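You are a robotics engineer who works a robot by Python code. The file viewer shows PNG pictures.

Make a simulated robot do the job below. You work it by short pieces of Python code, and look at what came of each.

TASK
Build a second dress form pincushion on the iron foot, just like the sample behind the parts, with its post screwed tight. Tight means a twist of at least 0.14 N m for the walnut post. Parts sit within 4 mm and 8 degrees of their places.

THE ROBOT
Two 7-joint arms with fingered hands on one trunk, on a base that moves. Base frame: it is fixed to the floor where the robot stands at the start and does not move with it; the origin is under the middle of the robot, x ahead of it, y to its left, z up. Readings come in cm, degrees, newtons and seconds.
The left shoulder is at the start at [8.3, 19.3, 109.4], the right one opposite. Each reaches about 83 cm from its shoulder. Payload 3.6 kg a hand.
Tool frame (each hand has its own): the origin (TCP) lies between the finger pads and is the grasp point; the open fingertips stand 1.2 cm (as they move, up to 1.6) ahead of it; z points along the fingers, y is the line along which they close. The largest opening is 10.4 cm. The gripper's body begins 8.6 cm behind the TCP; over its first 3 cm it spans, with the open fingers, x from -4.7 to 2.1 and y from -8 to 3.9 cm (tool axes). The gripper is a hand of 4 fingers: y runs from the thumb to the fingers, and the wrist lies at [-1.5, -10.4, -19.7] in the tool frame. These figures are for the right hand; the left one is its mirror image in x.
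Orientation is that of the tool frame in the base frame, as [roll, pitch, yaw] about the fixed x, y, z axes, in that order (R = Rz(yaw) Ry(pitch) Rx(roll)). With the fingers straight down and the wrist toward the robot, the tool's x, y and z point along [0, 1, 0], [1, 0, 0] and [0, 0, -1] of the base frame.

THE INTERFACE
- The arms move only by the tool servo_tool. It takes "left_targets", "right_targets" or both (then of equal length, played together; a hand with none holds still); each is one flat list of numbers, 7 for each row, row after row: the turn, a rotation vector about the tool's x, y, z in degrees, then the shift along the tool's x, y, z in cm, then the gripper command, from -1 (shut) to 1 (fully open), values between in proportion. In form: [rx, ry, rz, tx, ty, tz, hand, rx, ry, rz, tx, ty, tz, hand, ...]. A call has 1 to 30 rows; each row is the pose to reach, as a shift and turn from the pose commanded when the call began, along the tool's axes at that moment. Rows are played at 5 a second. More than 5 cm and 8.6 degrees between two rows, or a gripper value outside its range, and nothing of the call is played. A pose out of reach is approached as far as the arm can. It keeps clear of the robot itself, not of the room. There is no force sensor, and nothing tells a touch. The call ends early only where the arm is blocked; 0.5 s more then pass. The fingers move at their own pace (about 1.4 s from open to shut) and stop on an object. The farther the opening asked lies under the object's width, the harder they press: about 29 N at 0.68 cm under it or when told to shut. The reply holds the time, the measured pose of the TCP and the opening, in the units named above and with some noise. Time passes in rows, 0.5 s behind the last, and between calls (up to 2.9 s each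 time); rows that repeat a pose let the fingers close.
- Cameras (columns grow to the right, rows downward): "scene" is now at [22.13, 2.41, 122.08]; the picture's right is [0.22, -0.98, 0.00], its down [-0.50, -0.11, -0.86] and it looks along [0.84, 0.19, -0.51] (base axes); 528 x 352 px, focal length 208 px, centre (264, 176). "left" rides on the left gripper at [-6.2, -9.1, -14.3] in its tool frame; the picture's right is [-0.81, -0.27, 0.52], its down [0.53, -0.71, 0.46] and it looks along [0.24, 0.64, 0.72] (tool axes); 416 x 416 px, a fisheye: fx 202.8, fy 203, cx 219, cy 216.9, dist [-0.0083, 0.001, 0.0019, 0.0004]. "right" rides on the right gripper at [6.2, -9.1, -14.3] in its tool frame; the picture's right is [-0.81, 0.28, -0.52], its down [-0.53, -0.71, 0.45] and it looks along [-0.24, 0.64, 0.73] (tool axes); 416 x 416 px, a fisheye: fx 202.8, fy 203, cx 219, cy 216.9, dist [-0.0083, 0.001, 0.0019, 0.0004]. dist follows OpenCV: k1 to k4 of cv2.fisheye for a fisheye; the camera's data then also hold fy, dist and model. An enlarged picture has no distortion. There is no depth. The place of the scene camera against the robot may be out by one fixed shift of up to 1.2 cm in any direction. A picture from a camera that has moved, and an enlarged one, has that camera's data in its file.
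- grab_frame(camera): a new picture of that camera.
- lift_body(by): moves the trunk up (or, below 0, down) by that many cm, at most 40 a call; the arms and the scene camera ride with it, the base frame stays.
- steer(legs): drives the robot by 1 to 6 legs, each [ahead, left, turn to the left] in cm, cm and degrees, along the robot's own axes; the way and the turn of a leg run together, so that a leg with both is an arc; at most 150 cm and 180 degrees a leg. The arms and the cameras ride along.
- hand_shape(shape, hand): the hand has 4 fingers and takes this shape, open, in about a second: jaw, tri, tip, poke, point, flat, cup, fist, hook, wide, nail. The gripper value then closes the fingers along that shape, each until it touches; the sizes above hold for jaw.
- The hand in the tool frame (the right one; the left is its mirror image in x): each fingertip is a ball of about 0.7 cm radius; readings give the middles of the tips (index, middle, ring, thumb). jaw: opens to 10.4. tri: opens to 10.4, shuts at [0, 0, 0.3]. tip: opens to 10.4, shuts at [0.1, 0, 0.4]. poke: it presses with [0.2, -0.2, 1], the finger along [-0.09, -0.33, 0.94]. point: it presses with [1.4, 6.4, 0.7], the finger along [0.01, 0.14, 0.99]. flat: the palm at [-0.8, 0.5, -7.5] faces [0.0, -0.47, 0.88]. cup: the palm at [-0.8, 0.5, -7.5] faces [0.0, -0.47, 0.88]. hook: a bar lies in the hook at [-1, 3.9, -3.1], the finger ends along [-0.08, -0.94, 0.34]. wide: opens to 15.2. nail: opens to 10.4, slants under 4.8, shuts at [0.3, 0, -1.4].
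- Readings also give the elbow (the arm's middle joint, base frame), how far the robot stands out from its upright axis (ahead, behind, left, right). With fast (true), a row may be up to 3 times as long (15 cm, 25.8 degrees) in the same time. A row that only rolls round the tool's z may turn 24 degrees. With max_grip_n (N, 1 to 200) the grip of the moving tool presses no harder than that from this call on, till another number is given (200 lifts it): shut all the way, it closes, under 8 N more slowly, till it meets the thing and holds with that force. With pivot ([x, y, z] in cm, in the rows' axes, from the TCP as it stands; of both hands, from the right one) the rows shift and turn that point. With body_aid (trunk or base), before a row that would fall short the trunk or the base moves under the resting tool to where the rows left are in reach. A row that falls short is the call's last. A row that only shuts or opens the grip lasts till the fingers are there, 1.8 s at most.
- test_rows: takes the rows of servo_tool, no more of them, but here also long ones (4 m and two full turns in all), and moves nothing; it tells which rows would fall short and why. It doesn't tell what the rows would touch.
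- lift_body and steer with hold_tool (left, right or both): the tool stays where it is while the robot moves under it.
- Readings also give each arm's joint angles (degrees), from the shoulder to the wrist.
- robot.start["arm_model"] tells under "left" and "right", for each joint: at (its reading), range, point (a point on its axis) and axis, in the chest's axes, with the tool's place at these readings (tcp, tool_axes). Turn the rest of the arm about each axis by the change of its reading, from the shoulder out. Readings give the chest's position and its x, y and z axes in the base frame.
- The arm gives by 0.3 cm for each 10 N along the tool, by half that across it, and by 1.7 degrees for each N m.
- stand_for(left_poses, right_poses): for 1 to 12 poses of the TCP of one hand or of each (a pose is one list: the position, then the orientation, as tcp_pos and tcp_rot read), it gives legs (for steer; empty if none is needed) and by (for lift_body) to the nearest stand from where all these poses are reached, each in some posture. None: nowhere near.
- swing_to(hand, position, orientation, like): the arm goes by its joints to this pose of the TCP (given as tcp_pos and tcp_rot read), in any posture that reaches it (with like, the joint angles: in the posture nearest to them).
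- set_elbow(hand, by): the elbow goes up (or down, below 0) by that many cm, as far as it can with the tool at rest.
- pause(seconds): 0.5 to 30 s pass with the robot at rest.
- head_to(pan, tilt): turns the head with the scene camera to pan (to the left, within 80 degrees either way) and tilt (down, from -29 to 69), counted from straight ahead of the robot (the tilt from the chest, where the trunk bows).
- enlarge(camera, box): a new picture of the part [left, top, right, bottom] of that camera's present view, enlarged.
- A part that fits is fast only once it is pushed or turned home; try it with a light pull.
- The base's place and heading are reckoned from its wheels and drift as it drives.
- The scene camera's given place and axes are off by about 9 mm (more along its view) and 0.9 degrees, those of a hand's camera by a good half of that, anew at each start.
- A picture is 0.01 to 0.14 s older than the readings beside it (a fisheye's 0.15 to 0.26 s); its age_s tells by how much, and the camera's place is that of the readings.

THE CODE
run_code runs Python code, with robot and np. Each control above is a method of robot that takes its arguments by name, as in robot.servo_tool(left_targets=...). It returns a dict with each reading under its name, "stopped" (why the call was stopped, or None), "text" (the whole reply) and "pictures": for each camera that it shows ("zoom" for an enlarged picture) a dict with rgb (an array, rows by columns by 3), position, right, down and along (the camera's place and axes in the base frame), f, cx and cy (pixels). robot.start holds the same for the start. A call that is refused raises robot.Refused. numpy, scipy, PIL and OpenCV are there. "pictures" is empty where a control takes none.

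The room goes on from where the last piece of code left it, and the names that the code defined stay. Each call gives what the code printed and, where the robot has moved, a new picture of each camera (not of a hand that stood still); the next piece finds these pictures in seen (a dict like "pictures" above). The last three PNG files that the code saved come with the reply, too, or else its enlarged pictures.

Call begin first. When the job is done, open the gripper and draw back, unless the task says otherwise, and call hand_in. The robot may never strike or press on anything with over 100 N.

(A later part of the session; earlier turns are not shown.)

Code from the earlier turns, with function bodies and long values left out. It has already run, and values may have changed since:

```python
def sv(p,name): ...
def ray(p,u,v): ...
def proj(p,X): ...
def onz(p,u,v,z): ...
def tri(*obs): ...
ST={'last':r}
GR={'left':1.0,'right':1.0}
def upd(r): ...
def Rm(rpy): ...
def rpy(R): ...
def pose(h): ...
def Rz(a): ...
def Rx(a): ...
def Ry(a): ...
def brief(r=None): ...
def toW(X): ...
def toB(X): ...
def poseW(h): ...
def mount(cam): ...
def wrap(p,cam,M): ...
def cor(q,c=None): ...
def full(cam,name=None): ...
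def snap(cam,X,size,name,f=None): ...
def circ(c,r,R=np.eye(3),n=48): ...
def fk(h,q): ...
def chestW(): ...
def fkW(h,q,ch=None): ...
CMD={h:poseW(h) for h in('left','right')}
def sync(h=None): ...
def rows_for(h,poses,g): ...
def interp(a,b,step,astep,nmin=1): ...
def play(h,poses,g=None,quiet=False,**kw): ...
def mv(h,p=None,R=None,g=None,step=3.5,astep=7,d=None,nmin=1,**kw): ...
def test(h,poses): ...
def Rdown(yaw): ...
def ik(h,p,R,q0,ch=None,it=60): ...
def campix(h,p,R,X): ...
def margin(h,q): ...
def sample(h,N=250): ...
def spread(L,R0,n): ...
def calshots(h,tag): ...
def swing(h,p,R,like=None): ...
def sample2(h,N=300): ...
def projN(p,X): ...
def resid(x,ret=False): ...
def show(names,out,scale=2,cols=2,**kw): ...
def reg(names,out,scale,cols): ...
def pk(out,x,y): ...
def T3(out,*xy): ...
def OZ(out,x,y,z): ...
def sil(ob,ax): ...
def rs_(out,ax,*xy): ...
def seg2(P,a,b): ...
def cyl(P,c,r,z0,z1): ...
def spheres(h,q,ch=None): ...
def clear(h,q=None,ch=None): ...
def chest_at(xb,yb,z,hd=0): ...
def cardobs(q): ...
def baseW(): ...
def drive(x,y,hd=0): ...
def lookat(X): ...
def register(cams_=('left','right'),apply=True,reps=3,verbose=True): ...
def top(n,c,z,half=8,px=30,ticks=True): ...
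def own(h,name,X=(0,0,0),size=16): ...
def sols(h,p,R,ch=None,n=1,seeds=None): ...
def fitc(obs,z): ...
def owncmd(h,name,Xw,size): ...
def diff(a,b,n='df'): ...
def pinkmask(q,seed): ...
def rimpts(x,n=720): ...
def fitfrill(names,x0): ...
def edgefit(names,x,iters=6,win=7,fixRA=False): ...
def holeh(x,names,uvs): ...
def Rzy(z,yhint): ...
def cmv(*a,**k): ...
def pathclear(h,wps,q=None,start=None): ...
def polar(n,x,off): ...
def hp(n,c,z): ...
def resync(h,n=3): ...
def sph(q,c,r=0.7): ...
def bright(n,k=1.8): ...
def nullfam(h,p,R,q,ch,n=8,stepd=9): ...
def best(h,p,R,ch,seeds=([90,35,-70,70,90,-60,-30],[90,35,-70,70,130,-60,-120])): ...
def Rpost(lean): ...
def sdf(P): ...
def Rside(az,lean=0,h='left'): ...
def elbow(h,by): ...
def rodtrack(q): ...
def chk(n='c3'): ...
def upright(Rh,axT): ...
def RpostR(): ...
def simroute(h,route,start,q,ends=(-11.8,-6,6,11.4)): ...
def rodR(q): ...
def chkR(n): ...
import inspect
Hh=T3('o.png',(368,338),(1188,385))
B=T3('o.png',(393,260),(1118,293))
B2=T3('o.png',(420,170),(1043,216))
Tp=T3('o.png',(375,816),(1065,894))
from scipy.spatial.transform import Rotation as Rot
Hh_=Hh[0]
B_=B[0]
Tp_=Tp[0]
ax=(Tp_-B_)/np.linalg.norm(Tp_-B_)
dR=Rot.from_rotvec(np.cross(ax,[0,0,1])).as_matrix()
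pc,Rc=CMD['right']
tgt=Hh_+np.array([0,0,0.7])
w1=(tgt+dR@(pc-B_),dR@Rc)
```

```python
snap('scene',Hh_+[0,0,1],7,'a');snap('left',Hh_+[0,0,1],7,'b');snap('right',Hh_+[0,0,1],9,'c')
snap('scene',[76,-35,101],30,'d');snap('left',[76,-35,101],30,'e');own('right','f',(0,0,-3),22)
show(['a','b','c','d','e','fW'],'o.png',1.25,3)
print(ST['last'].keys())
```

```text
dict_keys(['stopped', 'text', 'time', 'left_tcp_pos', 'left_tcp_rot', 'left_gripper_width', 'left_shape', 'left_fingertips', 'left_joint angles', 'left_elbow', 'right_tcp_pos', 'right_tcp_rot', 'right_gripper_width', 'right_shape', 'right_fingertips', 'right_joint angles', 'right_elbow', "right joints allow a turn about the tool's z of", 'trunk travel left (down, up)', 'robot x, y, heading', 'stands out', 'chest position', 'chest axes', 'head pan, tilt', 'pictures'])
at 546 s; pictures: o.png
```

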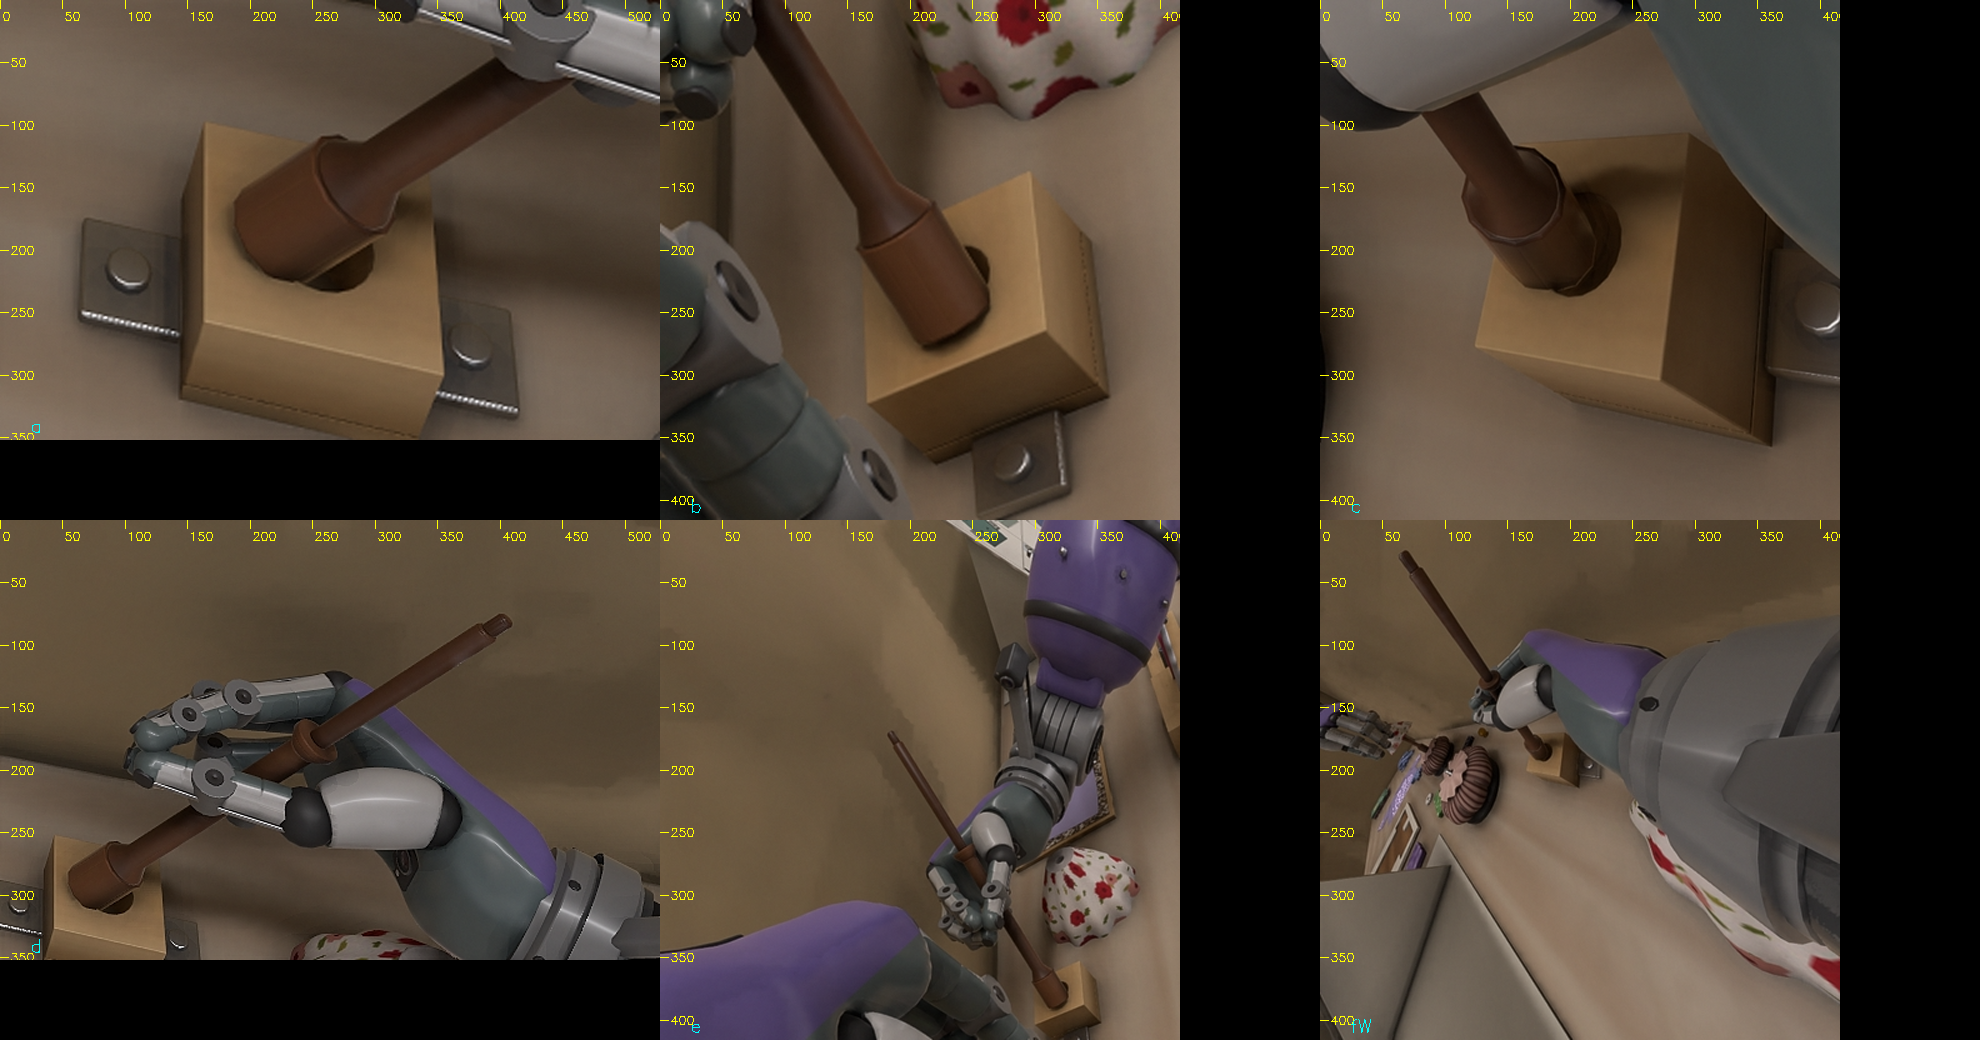

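```python
tip=T3('o.png',(503,620),(892,733),(1404,555)); fl=T3('o.png',(314,741),(963,853),(1492,683)); st=T3('o.png',(347,186),(897,226),(1514,197)); sb=T3('o.png',(272,232),(951,318))
print(tip,fl,st,sb,sep='\n')
ax=tip[0]-st[0];print(np.linalg.norm(ax));ax/=np.linalg.norm(ax);print(ax,np.degrees(np.arccos(ax[2])))
p,R=poseW('right')
for n,x in (('tip',tip),('fl',fl),('st',st),('sb',sb)): print(n,R.T@(x[0]-p))
print(ST['last']['right_fingertips'])
print(ST['last']['text'])
```

```text
(array([ 76.19, -38.63, 108.11]), array([0.23, 0.2 , 0.08]))
(array([ 76.09, -34.57, 100.2 ]), array([0.29, 0.01, 0.29]))
(array([ 75.72, -29.31,  90.41]), array([0.2 , 0.11, 0.09]))
(array([ 75.69, -28.07,  88.37]), array([0.15, 0.15]))
20.009949686709184
[ 0.02 -0.47  0.88] 27.80638667634386
tip [10.39 -1.52 -9.36]
fl [ 2.53 -0.99 -5.22]
st [-7.17 -0.53  0.18]
sb [-9.19 -0.37  1.44]
[[0.79, 0.46, 0.32], [-0.94, 0.49, 0.22], [-2.5, -0.45, -6.44], [0.06, -0.63, 0.12]]
time: 545.2
left_tcp_pos: [115.01, 2.62, 104.03]
left_tcp_rot: [-180.0, 0.0, 54.3]
left_gripper_width: 2.64
left_shape: jaw
left_fingertips: [[-0.58, 2.04, 0.37], [1.1, 1.96, 0.4], [2.66, 2.1, -0.05], [-0.02, -2.19, 0.27]]
left_joint angles: [115.3, 56.8, -113.2, 114.5, 107.0, -40.9, -27.7]
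left_elbow: [80.3, 15.54, 131.19]
right_tcp_pos: [135.0, -8.87, 97.59]
right_tcp_rot: [152.8, -89.0, 166.1]
right_gripper_width: 0.53
right_shape: tri
right_fingertips: [[0.79, 0.46, 0.32], [-0.94, 0.49, 0.22], [-2.5, -0.45, -6.44], [0.06, -0.63, 0.12]]
right_joint angles: [62.3, 46.5, -85.9, 70.8, 19.1, 45.6, 129.1]
right_elbow: [132.03, -50.82, 112.9]
right joints allow a turn about the tool's z of: [40.0, -40.0]
trunk travel left (down, up): [-50.7, 2.9]
robot x, y, heading: [90.85, -32.67, 39.0]
stands out: [54.9, 26.0, 51.2, 46.3]
chest position: [91.41, -31.96, 128.88]
chest axes: [[0.7553, 0.6106, -0.2382], [-0.6287, 0.7776, -0.0001], [0.1851, 0.1499, 0.9712]]
head pan, tilt: [14.3, 35.3]
at 546 s; pictures: none, as the robot has not moved
```

```python
mv('right',d=[0,1.8,0],step=0.3)
snap('scene',[76,-32,99],30,'d');snap('left',[76,-32,99],26,'e');snap('right',[76,-32,99],30,'f',f=150)
show(['d','e','f'],'o.png',1.25,3)
```

```text
right at [ 76.12 -27.41  97.57] [152.8 -89.  127. ] err [-0.07  0.13 -0.19] [-0.15 -0.06  0.  ] w 0.0 q [62.1, 45.3, -85.4, 72.3, 19.5, 42.9, 128.1]
Traceback (most recent call last):
  File "code113", line 2, in <module>
    snap('scene',[76,-32,99],30,'d');snap('left',[76,-32,99],26,'e');snap('right',[76,-32,99],30,'f',f=150)
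                                                                     ~~~~^^^^^^^^^^^^^^^^^^^^^^^^^^^^^^^^^^
  File "code9", line 33, in snap
    u,v=proj(f,X); dist=np.linalg.norm(np.array(X)-f['position'])
        ~~~~^^^^^
  File "code3", line 17, in proj
    d=np.array(X,float)-np.array(p['position'])
                                 ~^^^^^^^^^^^^
TypeError: 'int' object is not subscriptable
at 548 s; pictures: scene, right, 1095_zoom.png, 1097_zoom.png
```

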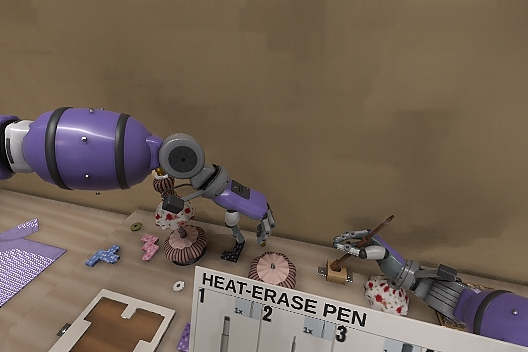

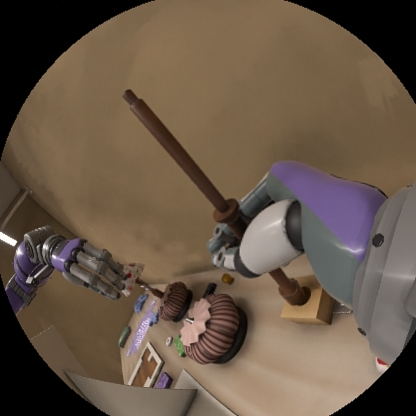

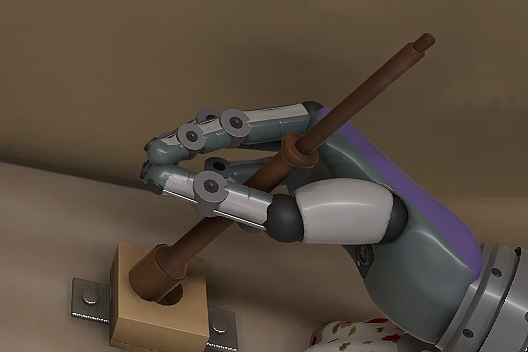

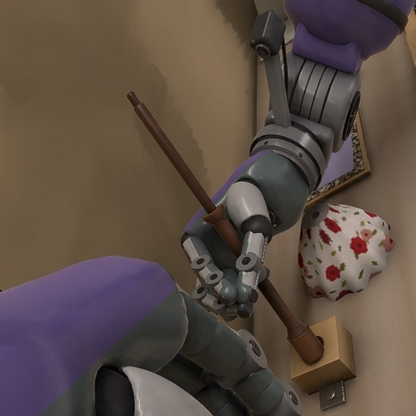

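```python
mv('right',d=[0,1.6,0],step=0.3)
snap('scene',[76,-31,100],30,'d');snap('left',[76,-31,100],26,'e');snap('right',[76,-31,103],22,'f')
snap('scene',Hh_+[0,0,1],7,'a');snap('left',Hh_+[0,0,1],7,'b');snap('right',Hh_+[0,0,1],9,'c')
show(['d','e','f','a','b','c'],'o.png',1.25,3)
```

```text
right at [ 76.1  -25.92  97.63] [151.6 -88.9 128.2] err [-0.09  0.01 -0.13] [-0.21 -0.14  0.  ] w 0.0 q [61.7, 44.0, -84.8, 73.5, 19.8, 40.7, 127.1]
at 549 s; pictures: scene, right, o.png
```

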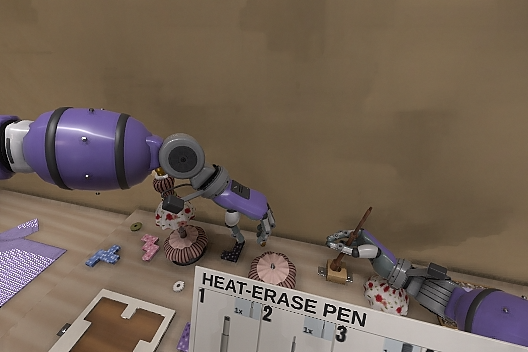

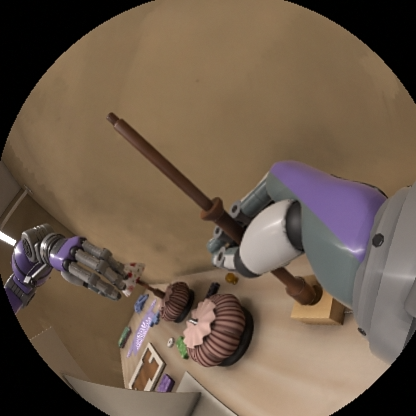

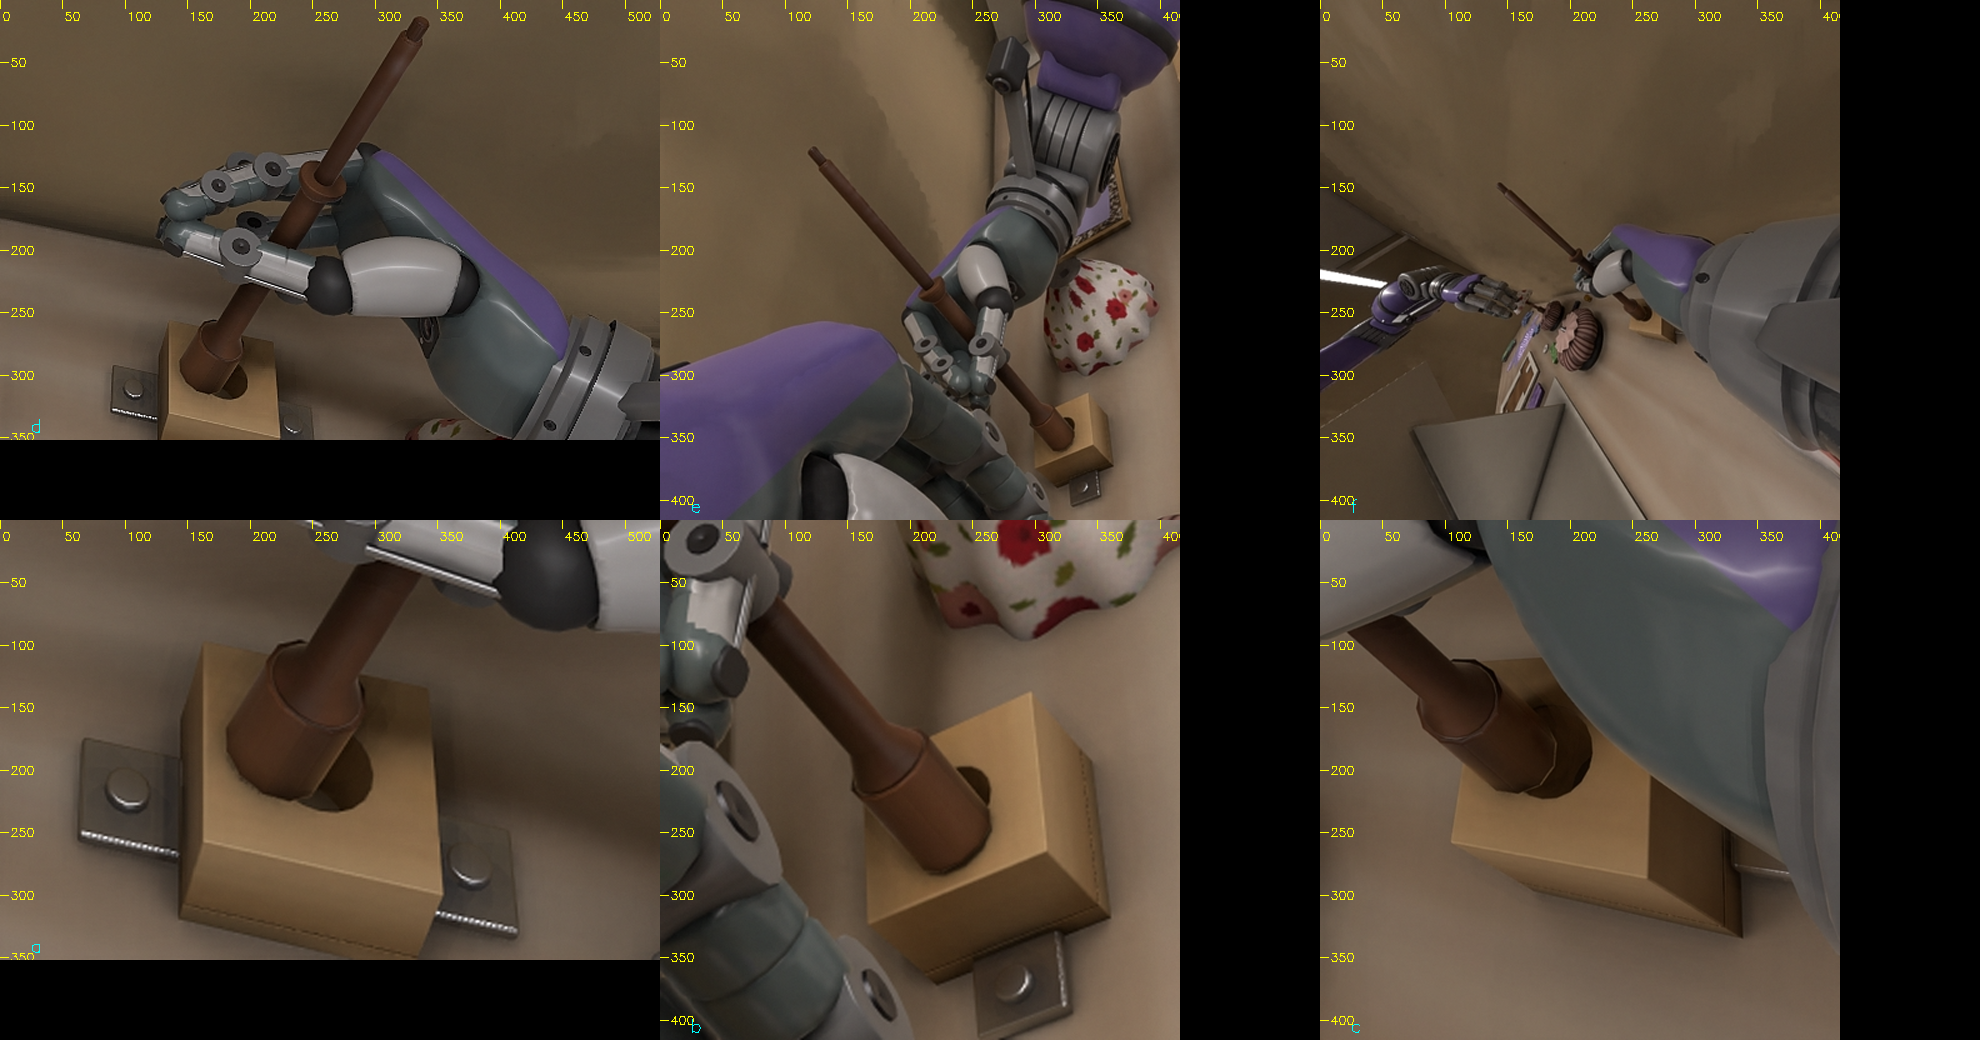

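```python
tip=T3('o.png',(420,22),(813,151),(1501,186)); fl=T3('o.png',(323,180),(935,292)); st=T3('o.png',(312,695),(892,763),(1460,703))
print(tip,fl,st,sep='\n')
ax=tip[0]-st[0];print(np.linalg.norm(ax));ax/=np.linalg.norm(ax);print(ax,np.degrees(np.arccos(ax[2])))
p,R=poseW('right')
for n,x in (('tip',tip),('fl',fl),('st',st)): print(n,R.T@(x[0]-p))
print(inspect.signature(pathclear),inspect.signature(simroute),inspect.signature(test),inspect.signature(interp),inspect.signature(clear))
print(poseW('left'))
```

```text
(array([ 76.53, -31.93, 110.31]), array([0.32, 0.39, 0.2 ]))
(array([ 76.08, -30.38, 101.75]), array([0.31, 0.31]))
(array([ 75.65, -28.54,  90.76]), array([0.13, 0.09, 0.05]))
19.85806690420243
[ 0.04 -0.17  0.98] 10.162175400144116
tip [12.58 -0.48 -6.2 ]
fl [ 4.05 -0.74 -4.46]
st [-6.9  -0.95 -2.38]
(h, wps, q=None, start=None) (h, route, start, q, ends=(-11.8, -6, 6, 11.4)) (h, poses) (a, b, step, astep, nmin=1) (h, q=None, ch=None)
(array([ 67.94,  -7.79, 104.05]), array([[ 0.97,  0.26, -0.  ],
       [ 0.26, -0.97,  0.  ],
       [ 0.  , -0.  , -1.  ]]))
at 549 s; pictures: none, as the robot has not moved
```

```python
Tp_=tip[0].copy(); axp=ax.copy()
dRt=Rot.from_rotvec(np.cross([0,0,1],axp)).as_matrix()
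RL=dRt@Rdown(-70)
w=[(np.array([68,-8,119.]),Rdown(-75)),(np.array([74,-24,119.]),Rdown(-70)),(Tp_+axp*5,RL),(Tp_-axp*3,RL)]
print(pathclear('left',w))
pl=[];a=CMD['left']
for b in w: pl+=interp(a,b,4,8);a=b
print(len(pl)); print(test('left',pl))
```

```text
((3.2, 'hand', 'wall', 26), 26)
14
every row is in reach
left fingertips at the last pose, as now bent (base frame): [[137.7, -11.8, 106.6], [138.5, -10.4, 106.6], [139.5, -9.1, 107.1], [134.5, -9.2, 107.4]]
at 549 s; pictures: scene
```

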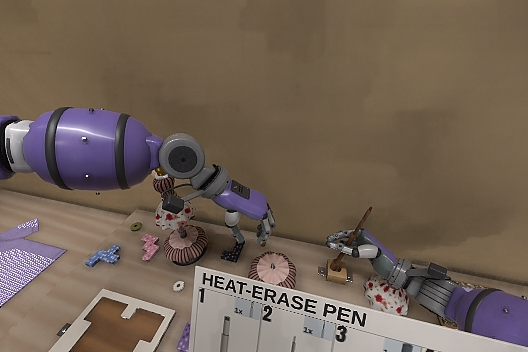

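```python
cmv('left',*w[0])
upd(robot.hand_shape(shape='tri',hand='left')); GR['left']=1
cmv('left',*w[1],g=-0.4)
cmv('left',*w[2]); cmv('left',Tp_+axp*2.5,RL)
upd(robot.pause(seconds=0.5))
snap('scene',Tp_+[0,0,1],12,'a');snap('right',Tp_+[0,0,1],12,'b');own('left','c',(0,0,1),14)
show(['a','b','cW'],'o.png',1.25,3)
print(poseW('left'),ST['last']['left_fingertips'])
```

```text
left at [ 67.83  -7.94 119.12] [180.    0.1  15.2] err [-0.17  0.06  0.12] [-0.03  0.1   0.2 ] w 2.64 q [131.0, 57.1, -103.9, 112.2, 121.3, -58.7, -24.7] clear (12.5, 'hand', 'wall')
left at [ 73.89 -23.81 119.06] [-179.6   -0.    19.7] err [-0.11  0.19  0.06] [ 0.38  0.14 -0.3 ] w 3.07 q [127.7, 26.7, -104.0, 93.8, 116.0, -49.8, -8.3] clear (6.5, 'hand', 'wall')
left at [ 76.46 -32.62 115.27] [-169.8   -1.    20. ] err [-0.3   0.16  0.04] [ 0.15 -0.01  0.08] w 3.07 q [122.1, 2.9, -105.0, 68.2, 116.1, -58.0, -9.4] clear (3.3, 'hand', 'wall')
left at [ 76.53 -32.01 112.96] [-170.    -0.7   20. ] err [-0.12  0.35  0.19] [-0.14  0.2   0.08] w 3.07 q [122.5, 3.9, -108.1, 71.1, 116.5, -54.3, -9.0] clear (3.4, 'hand', 'wall')
(array([ 76.53, -32.02, 112.94]), array([[ 0.94,  0.34, -0.05],
       [ 0.34, -0.92,  0.17],
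       [ 0.01, -0.17, -0.98]])) [[-0.89, 2.25, 0.42], [0.96, 2.25, 0.38], [2.48, -0.69, -5.5], [-0.04, -2.27, 0.26]]
at 558 s; pictures: scene, left, o.png
```

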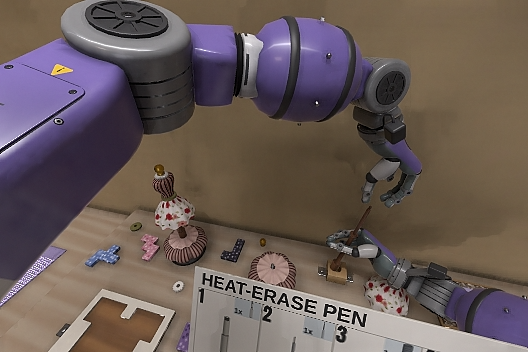

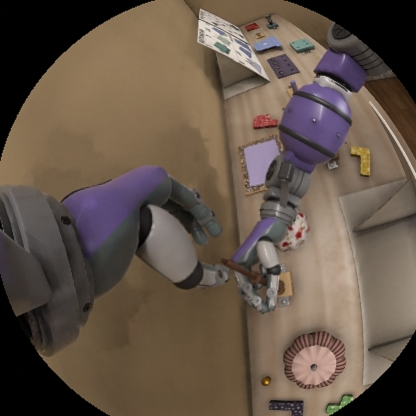

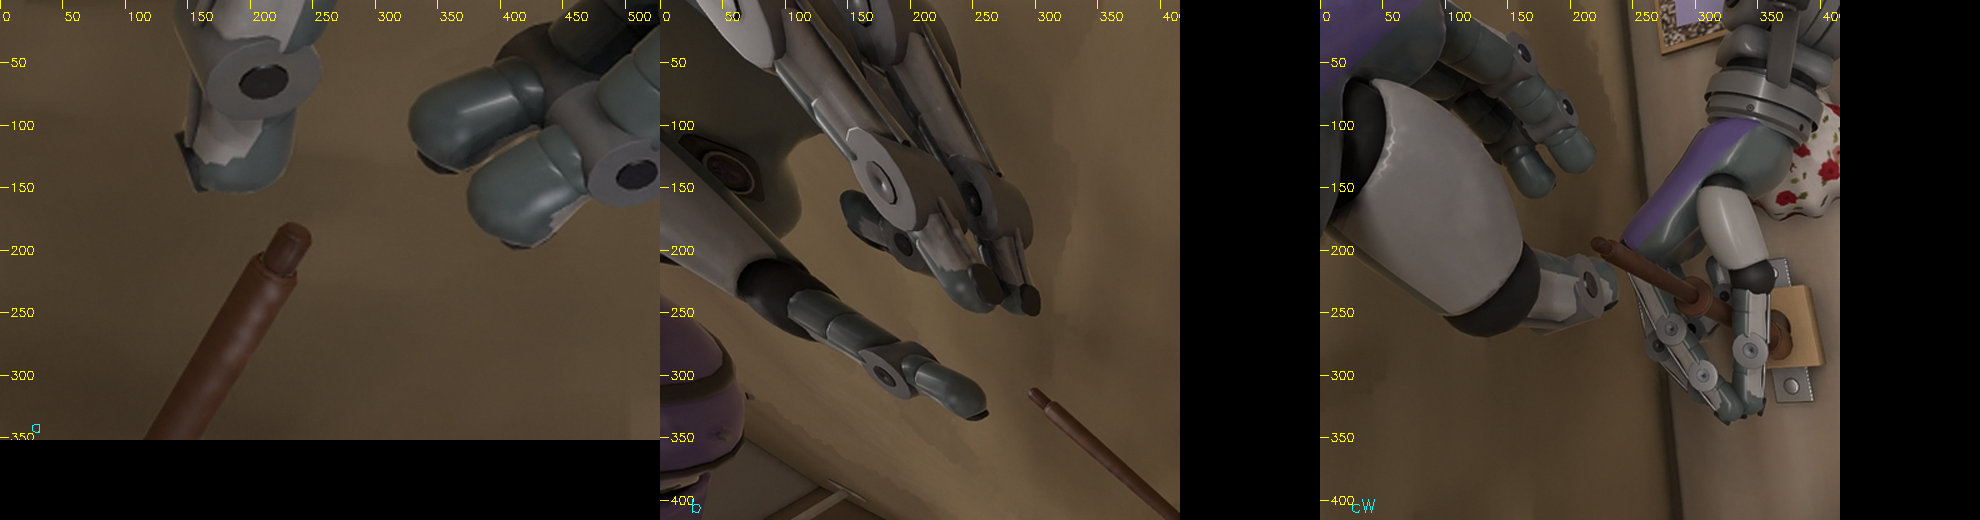

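```python
p,R=poseW('left')
for n,pp in (('tip',[(294,235),(1034,393),(1600,244)]),('tip sr',[(294,235),(1034,393)]),('tip sl',[(294,235),(1600,244)]),('tip rl',[(1034,393),(1600,244)]),('idx',[(510,198),(972,289),(1538,178)]),('idx sr',[(510,198),(972,289)]),('mid',[(452,125),(1015,293),(1577,155)]),('mid sr',[(452,125),(1015,293)]),('th',[(250,152),(966,400)])):
    X,e=T3('o.png',*pp);print(n,X,e,R.T@(X-p))
show(['a','b','cW'],'o2.png',1.25,3,marks=[p+R@np.array(t) for t in ST['last']['left_fingertips']]+[p+R@np.array([0,0,z]) for z in (0,2.5,5)])
```

```text
tip [ 76.66 -31.65 110.46] [0.2  0.07 0.21] [0.22 0.13 2.5 ]
tip sr [ 76.82 -31.55 110.52] [0.06 0.06] [0.4  0.09 2.45]
tip sl [ 76.18 -31.47 111.08] [0.12 0.12] [-0.16 -0.31  1.94]
tip rl [ 76.56 -31.77 110.28] [0.04 0.04] [0.08 0.24 2.65]
idx [ 77.04 -34.03 112.38] [0.55 0.19 0.59] [-0.22  2.12  0.19]
idx sr [ 76.6  -34.26 112.13] [0.09 0.09] [-0.71  2.24  0.42]
mid [ 77.41 -34.2  111.83] [0.97 0.37 1.04] [0.07 2.51 0.68]
mid sr [ 78.27 -33.74 112.14] [0.08 0.08] [1.04 2.32 0.42]
th [ 75.74 -30.   112.87] [0.19 0.19] [-0.05 -2.13  0.44]
at 558 s; pictures: o2.png
```

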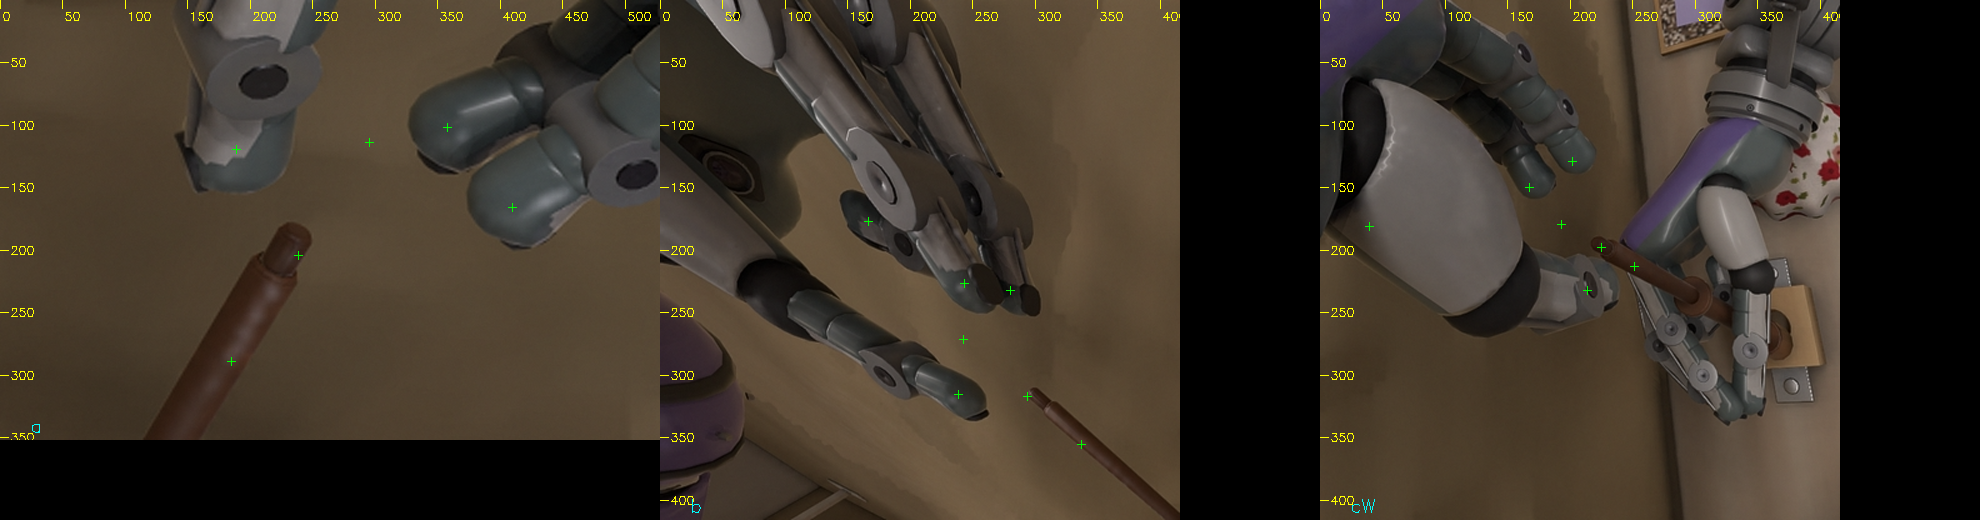

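```python
pc,Rc=CMD['left']
mv('left',pc+Rc@np.array([0.25,0,0]))
mv('left',pc+Rc@np.array([0.25,0,5.2]),step=1.2)
upd(robot.pause(seconds=0.5))
p,R=poseW('left')
snap('scene',p,10,'a');snap('right',p,10,'b');own('left','c',(0,0,0),10)
show(['a','b','cW'],'o.png',1.25,3,marks=[p+R@np.array(t) for t in ST['last']['left_fingertips']]+[p+R@np.array([0,0,z]) for z in (-3,0.35,3)])
print(poseW('left'),ST['last']['left_fingertips'])
```

```text
left at [ 76.78 -32.08 112.8 ] [-170.    -0.7   20. ] err [-0.1   0.19  0.03] [-0.14  0.2   0.08] w 3.07 q [122.1, 3.8, -108.0, 70.3, 116.5, -54.5, -9.6]
left at [ 76.62 -31.07 107.64] [-170.    -0.8   20. ] err [-0.03  0.32 -0.01] [-0.11  0.11  0.08] w 3.07 q [117.7, 5.4, -110.3, 73.9, 111.7, -49.4, -7.7]
(array([ 76.6 , -31.08, 107.65]), array([[ 0.94,  0.34, -0.05],
       [ 0.34, -0.92,  0.17],
       [ 0.01, -0.17, -0.98]])) [[-0.89, 2.25, 0.42], [0.96, 2.25, 0.38], [2.48, -0.69, -5.5], [-0.04, -2.27, 0.26]]
at 561 s; pictures: scene, left, o.png
```

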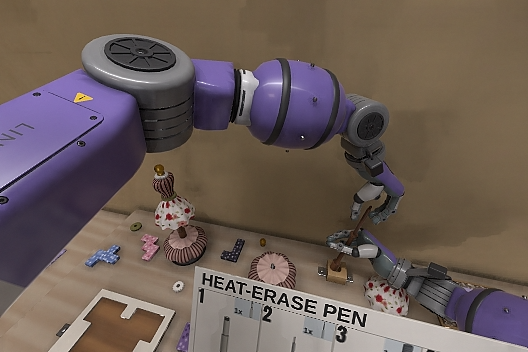

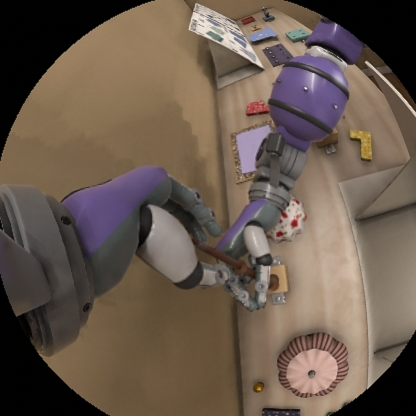

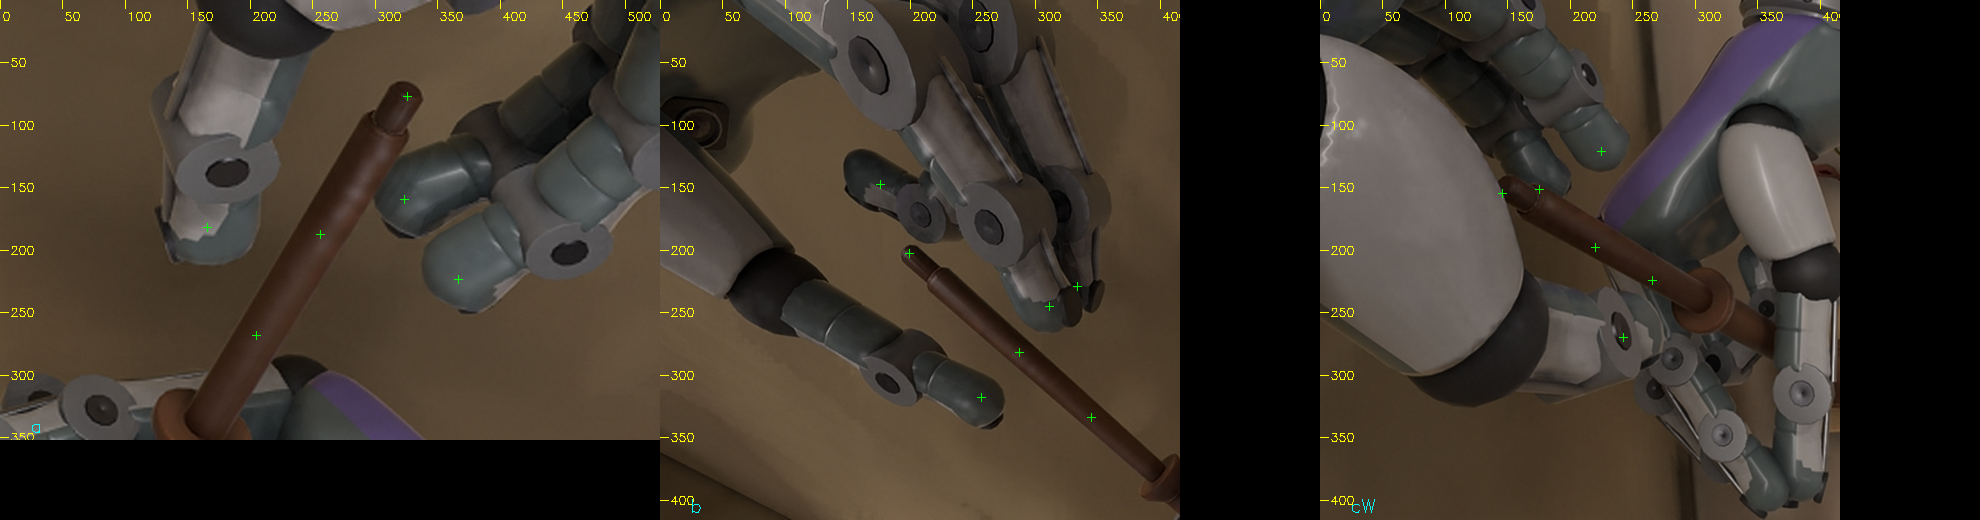

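```python
mv('left',g=-1,max_grip_n=3.5,nmin=1)
print(ST['last']['left_fingertips'],ST['last']['left_gripper_width'])
upd(robot.pause(seconds=1))
p,R=poseW('left')
snap('scene',p,10,'a');snap('right',p,10,'b');own('left','c',(0,0,0),10)
show(['a','b','cW'],'o.png',1.25,3,marks=[p+R@np.array(t) for t in ST['last']['left_fingertips']]+[p+R@np.array([0,0,z]) for z in (-3,0.35,3)])
print(poseW('left'),ST['last']['left_fingertips'],ST['last']['left_gripper_width'])
```

```text
left at [ 76.6  -31.09 107.64] [-169.9   -0.7   20. ] err [-0.04  0.3  -0.01] [-0.05  0.24  0.08] w 0.0 q [117.7, 5.4, -110.3, 73.9, 111.7, -49.5, -7.7]
[[-0.88, 0.25, 0.34], [0.9, 0.68, 0.35], [2.42, -0.62, -5.75], [0.0, -0.58, 0.14]] 0.0
(array([ 76.61, -31.08, 107.65]), array([[ 0.94,  0.34, -0.05],
       [ 0.34, -0.92,  0.17],
       [ 0.01, -0.18, -0.98]])) [[-0.92, 0.14, 0.45], [0.9, 0.68, 0.35], [2.51, -0.63, -6.2], [-0.02, -0.63, 0.31]] 0.0
at 564 s; pictures: scene, left, o.png
```

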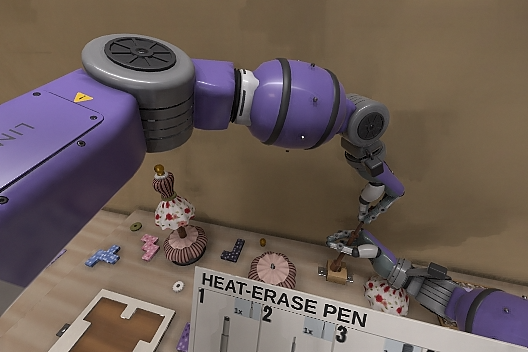

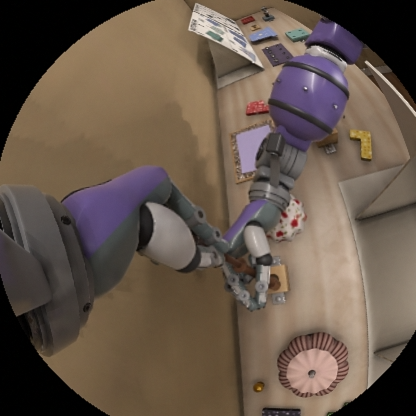

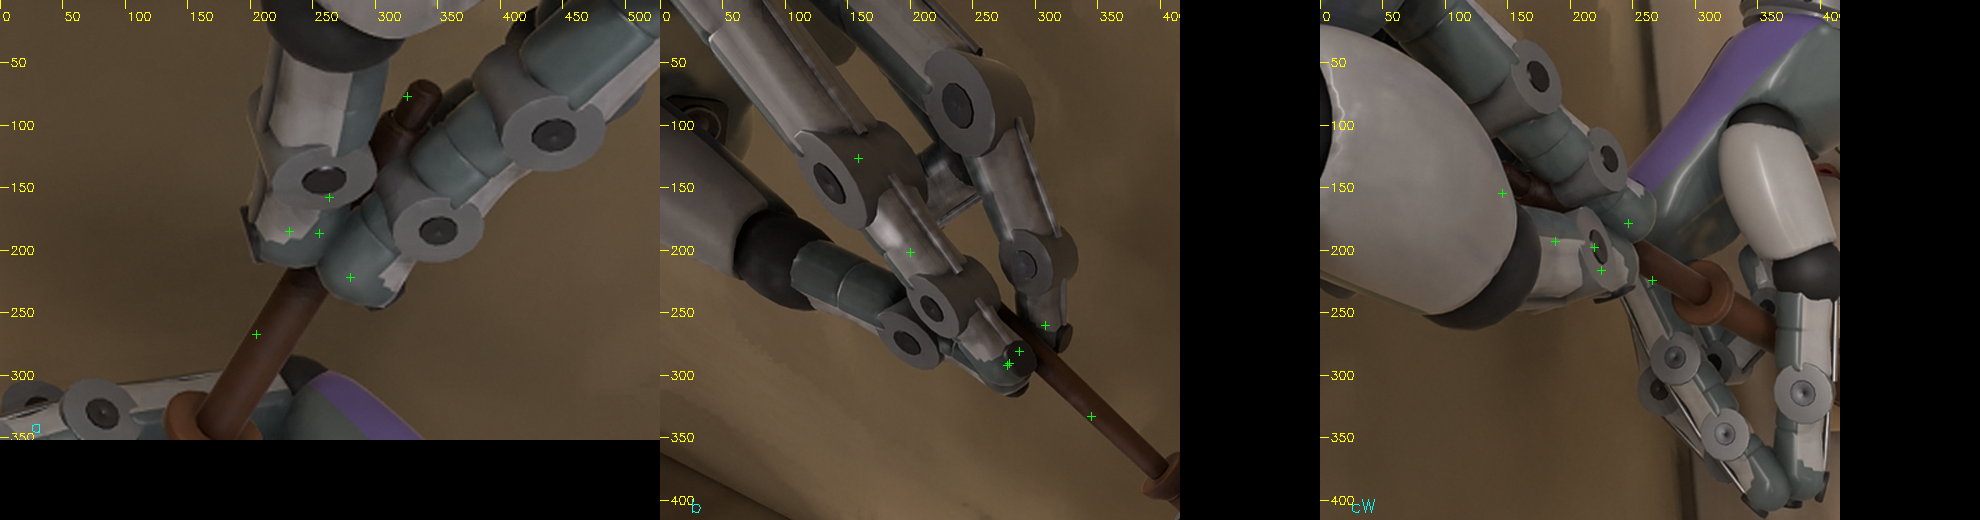

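```python
def tips(h): 
    t=np.array(ST['last'][h+'_fingertips']); A,B,C=t[0,:2],t[1,:2],t[3,:2]
    M=2*np.array([B-A,C-A]); c=np.linalg.solve(M,[B@B-A@A,C@C-A@A])
    print(h,'tips',t[[0,1,3]].tolist(),'w',ST['last'][h+'_gripper_width'],'circ',c.round(2),round(float(np.linalg.norm(c-A)),2))
mv('left',g=-0.7,nmin=2);tips('left')
for g in (-0.85,-0.92,-0.97):
    mv('left',g=g,nmin=3,max_grip_n=8);tips('left')
p,R=poseW('left')
snap('scene',p,8,'a');snap('right',p,8,'b');own('left','c',(0,0,0),8)
show(['a','b','cW'],'o.png',1.25,3,marks=[p+R@np.array(t) for t in ST['last']['left_fingertips']]+[p+R@np.array([0,0,z]) for z in (-3,0.35,3)])
```

```text
left at [ 76.6  -31.1  107.65] [-170.    -0.7   20. ] err [-0.05  0.29 -0.  ] [-0.14  0.2   0.08] w 1.74 q [117.7, 5.4, -110.3, 73.9, 111.7, -49.5, -7.7]
left tips [[-0.93, 1.58, 0.39], [0.91, 1.57, 0.34], [0.0, -1.63, 0.21]] w 1.74 circ [-0.02  0.1 ] 1.73
left at [ 76.6  -31.1  107.65] [-170.    -0.7   20. ] err [-0.05  0.29 -0.  ] [-0.14  0.2   0.08] w 0.92 q [117.7, 5.4, -110.3, 73.9, 111.7, -49.5, -7.7]
left tips [[-0.91, 1.14, 0.41], [0.86, 1.06, 0.43], [-0.04, -1.27, 0.37]] w 0.92 circ [-0.07  0.08] 1.35
left at [ 76.6  -31.1  107.64] [-170.    -0.7   20. ] err [-0.05  0.29 -0.01] [-0.14  0.2   0.08] w 0.62 q [117.7, 5.4, -110.3, 73.9, 111.7, -49.5, -7.7]
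left tips [[-0.8, 0.73, 0.35], [0.87, 0.84, 0.35], [-0.02, -0.61, 0.2]] w 0.62 circ [0.06 0.34] 0.95
left at [ 76.6  -31.09 107.64] [-170.    -0.7   20. ] err [-0.04  0.3  -0.01] [-0.14  0.2   0.08] w 0.62 q [117.7, 5.4, -110.3, 73.9, 111.7, -49.5, -7.7]
left tips [[-0.8, 0.73, 0.35], [0.87, 0.84, 0.35], [-0.02, -0.61, 0.2]] w 0.62 circ [0.06 0.34] 0.95
at 568 s; pictures: scene, left, o.png
```

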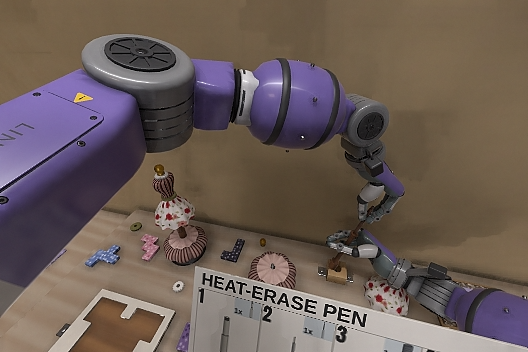

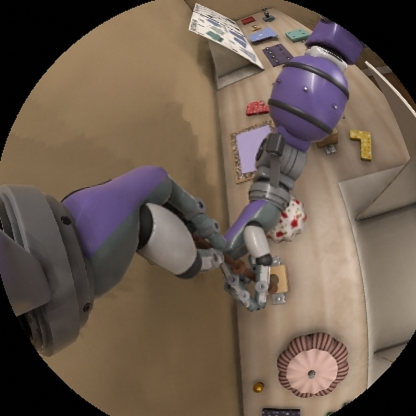

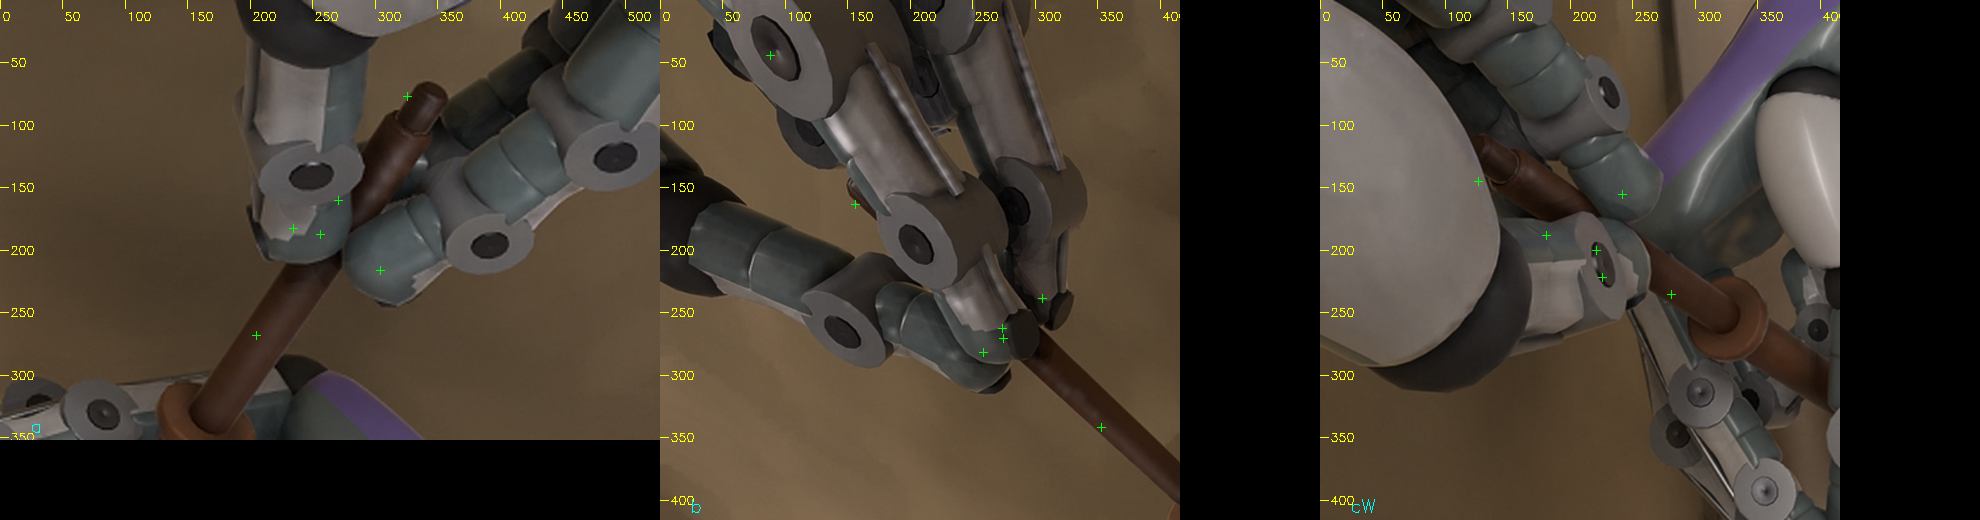

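```python
base=np.array([75.6,-28.1,88.3])
pc,Rc=CMD['left']
pn=base+dRt.T@(pc-base)
mv('left',pn,Rdown(-70),step=0.8,astep=2.5);tips('left')
mv('left',d=[0,0,1.2],step=0.6);tips('left')
snap('scene',Hh_+[0,0,2],9,'a');snap('right',Hh_+[0,0,2],10,'b');own('left','c',(0,0,2),12)
upd(robot.pause(seconds=5));tips('left')
snap('scene',Hh_+[0,0,2],9,'d');snap('right',Hh_+[0,0,2],10,'e');own('left','f',(0,0,2),12)
show(['a','b','cW','d','e','fW'],'o.png',1.25,3)
```

```text
left at [ 75.76 -27.84 108.13] [179.8  -0.1  20.1] err [-0.01  0.21  0.17] [-0.15 -0.16  0.1 ] w 0.62 q [117.9, 18.5, -111.1, 88.8, 108.0, -37.0, -6.2]
left tips [[-0.8, 0.73, 0.35], [0.91, 0.74, 0.18], [-0.09, -0.63, 0.04]] w 0.62 circ [0.06 0.31] 0.95
left at [ 75.82 -27.95 109.17] [179.8   0.   20.1] err [0.04 0.1  0.01] [-0.19 -0.07  0.1 ] w 0.61 q [118.6, 18.6, -110.0, 88.5, 108.9, -38.7, -6.6]
left tips [[-0.8, 0.73, 0.35], [0.91, 0.74, 0.18], [-0.09, -0.63, 0.04]] w 0.61 circ [0.06 0.31] 0.95
left tips [[-0.8, 0.73, 0.35], [0.91, 0.74, 0.18], [-0.09, -0.63, 0.04]] w 0.61 circ [0.06 0.31] 0.95
at 576 s; pictures: scene, left, o.png
```

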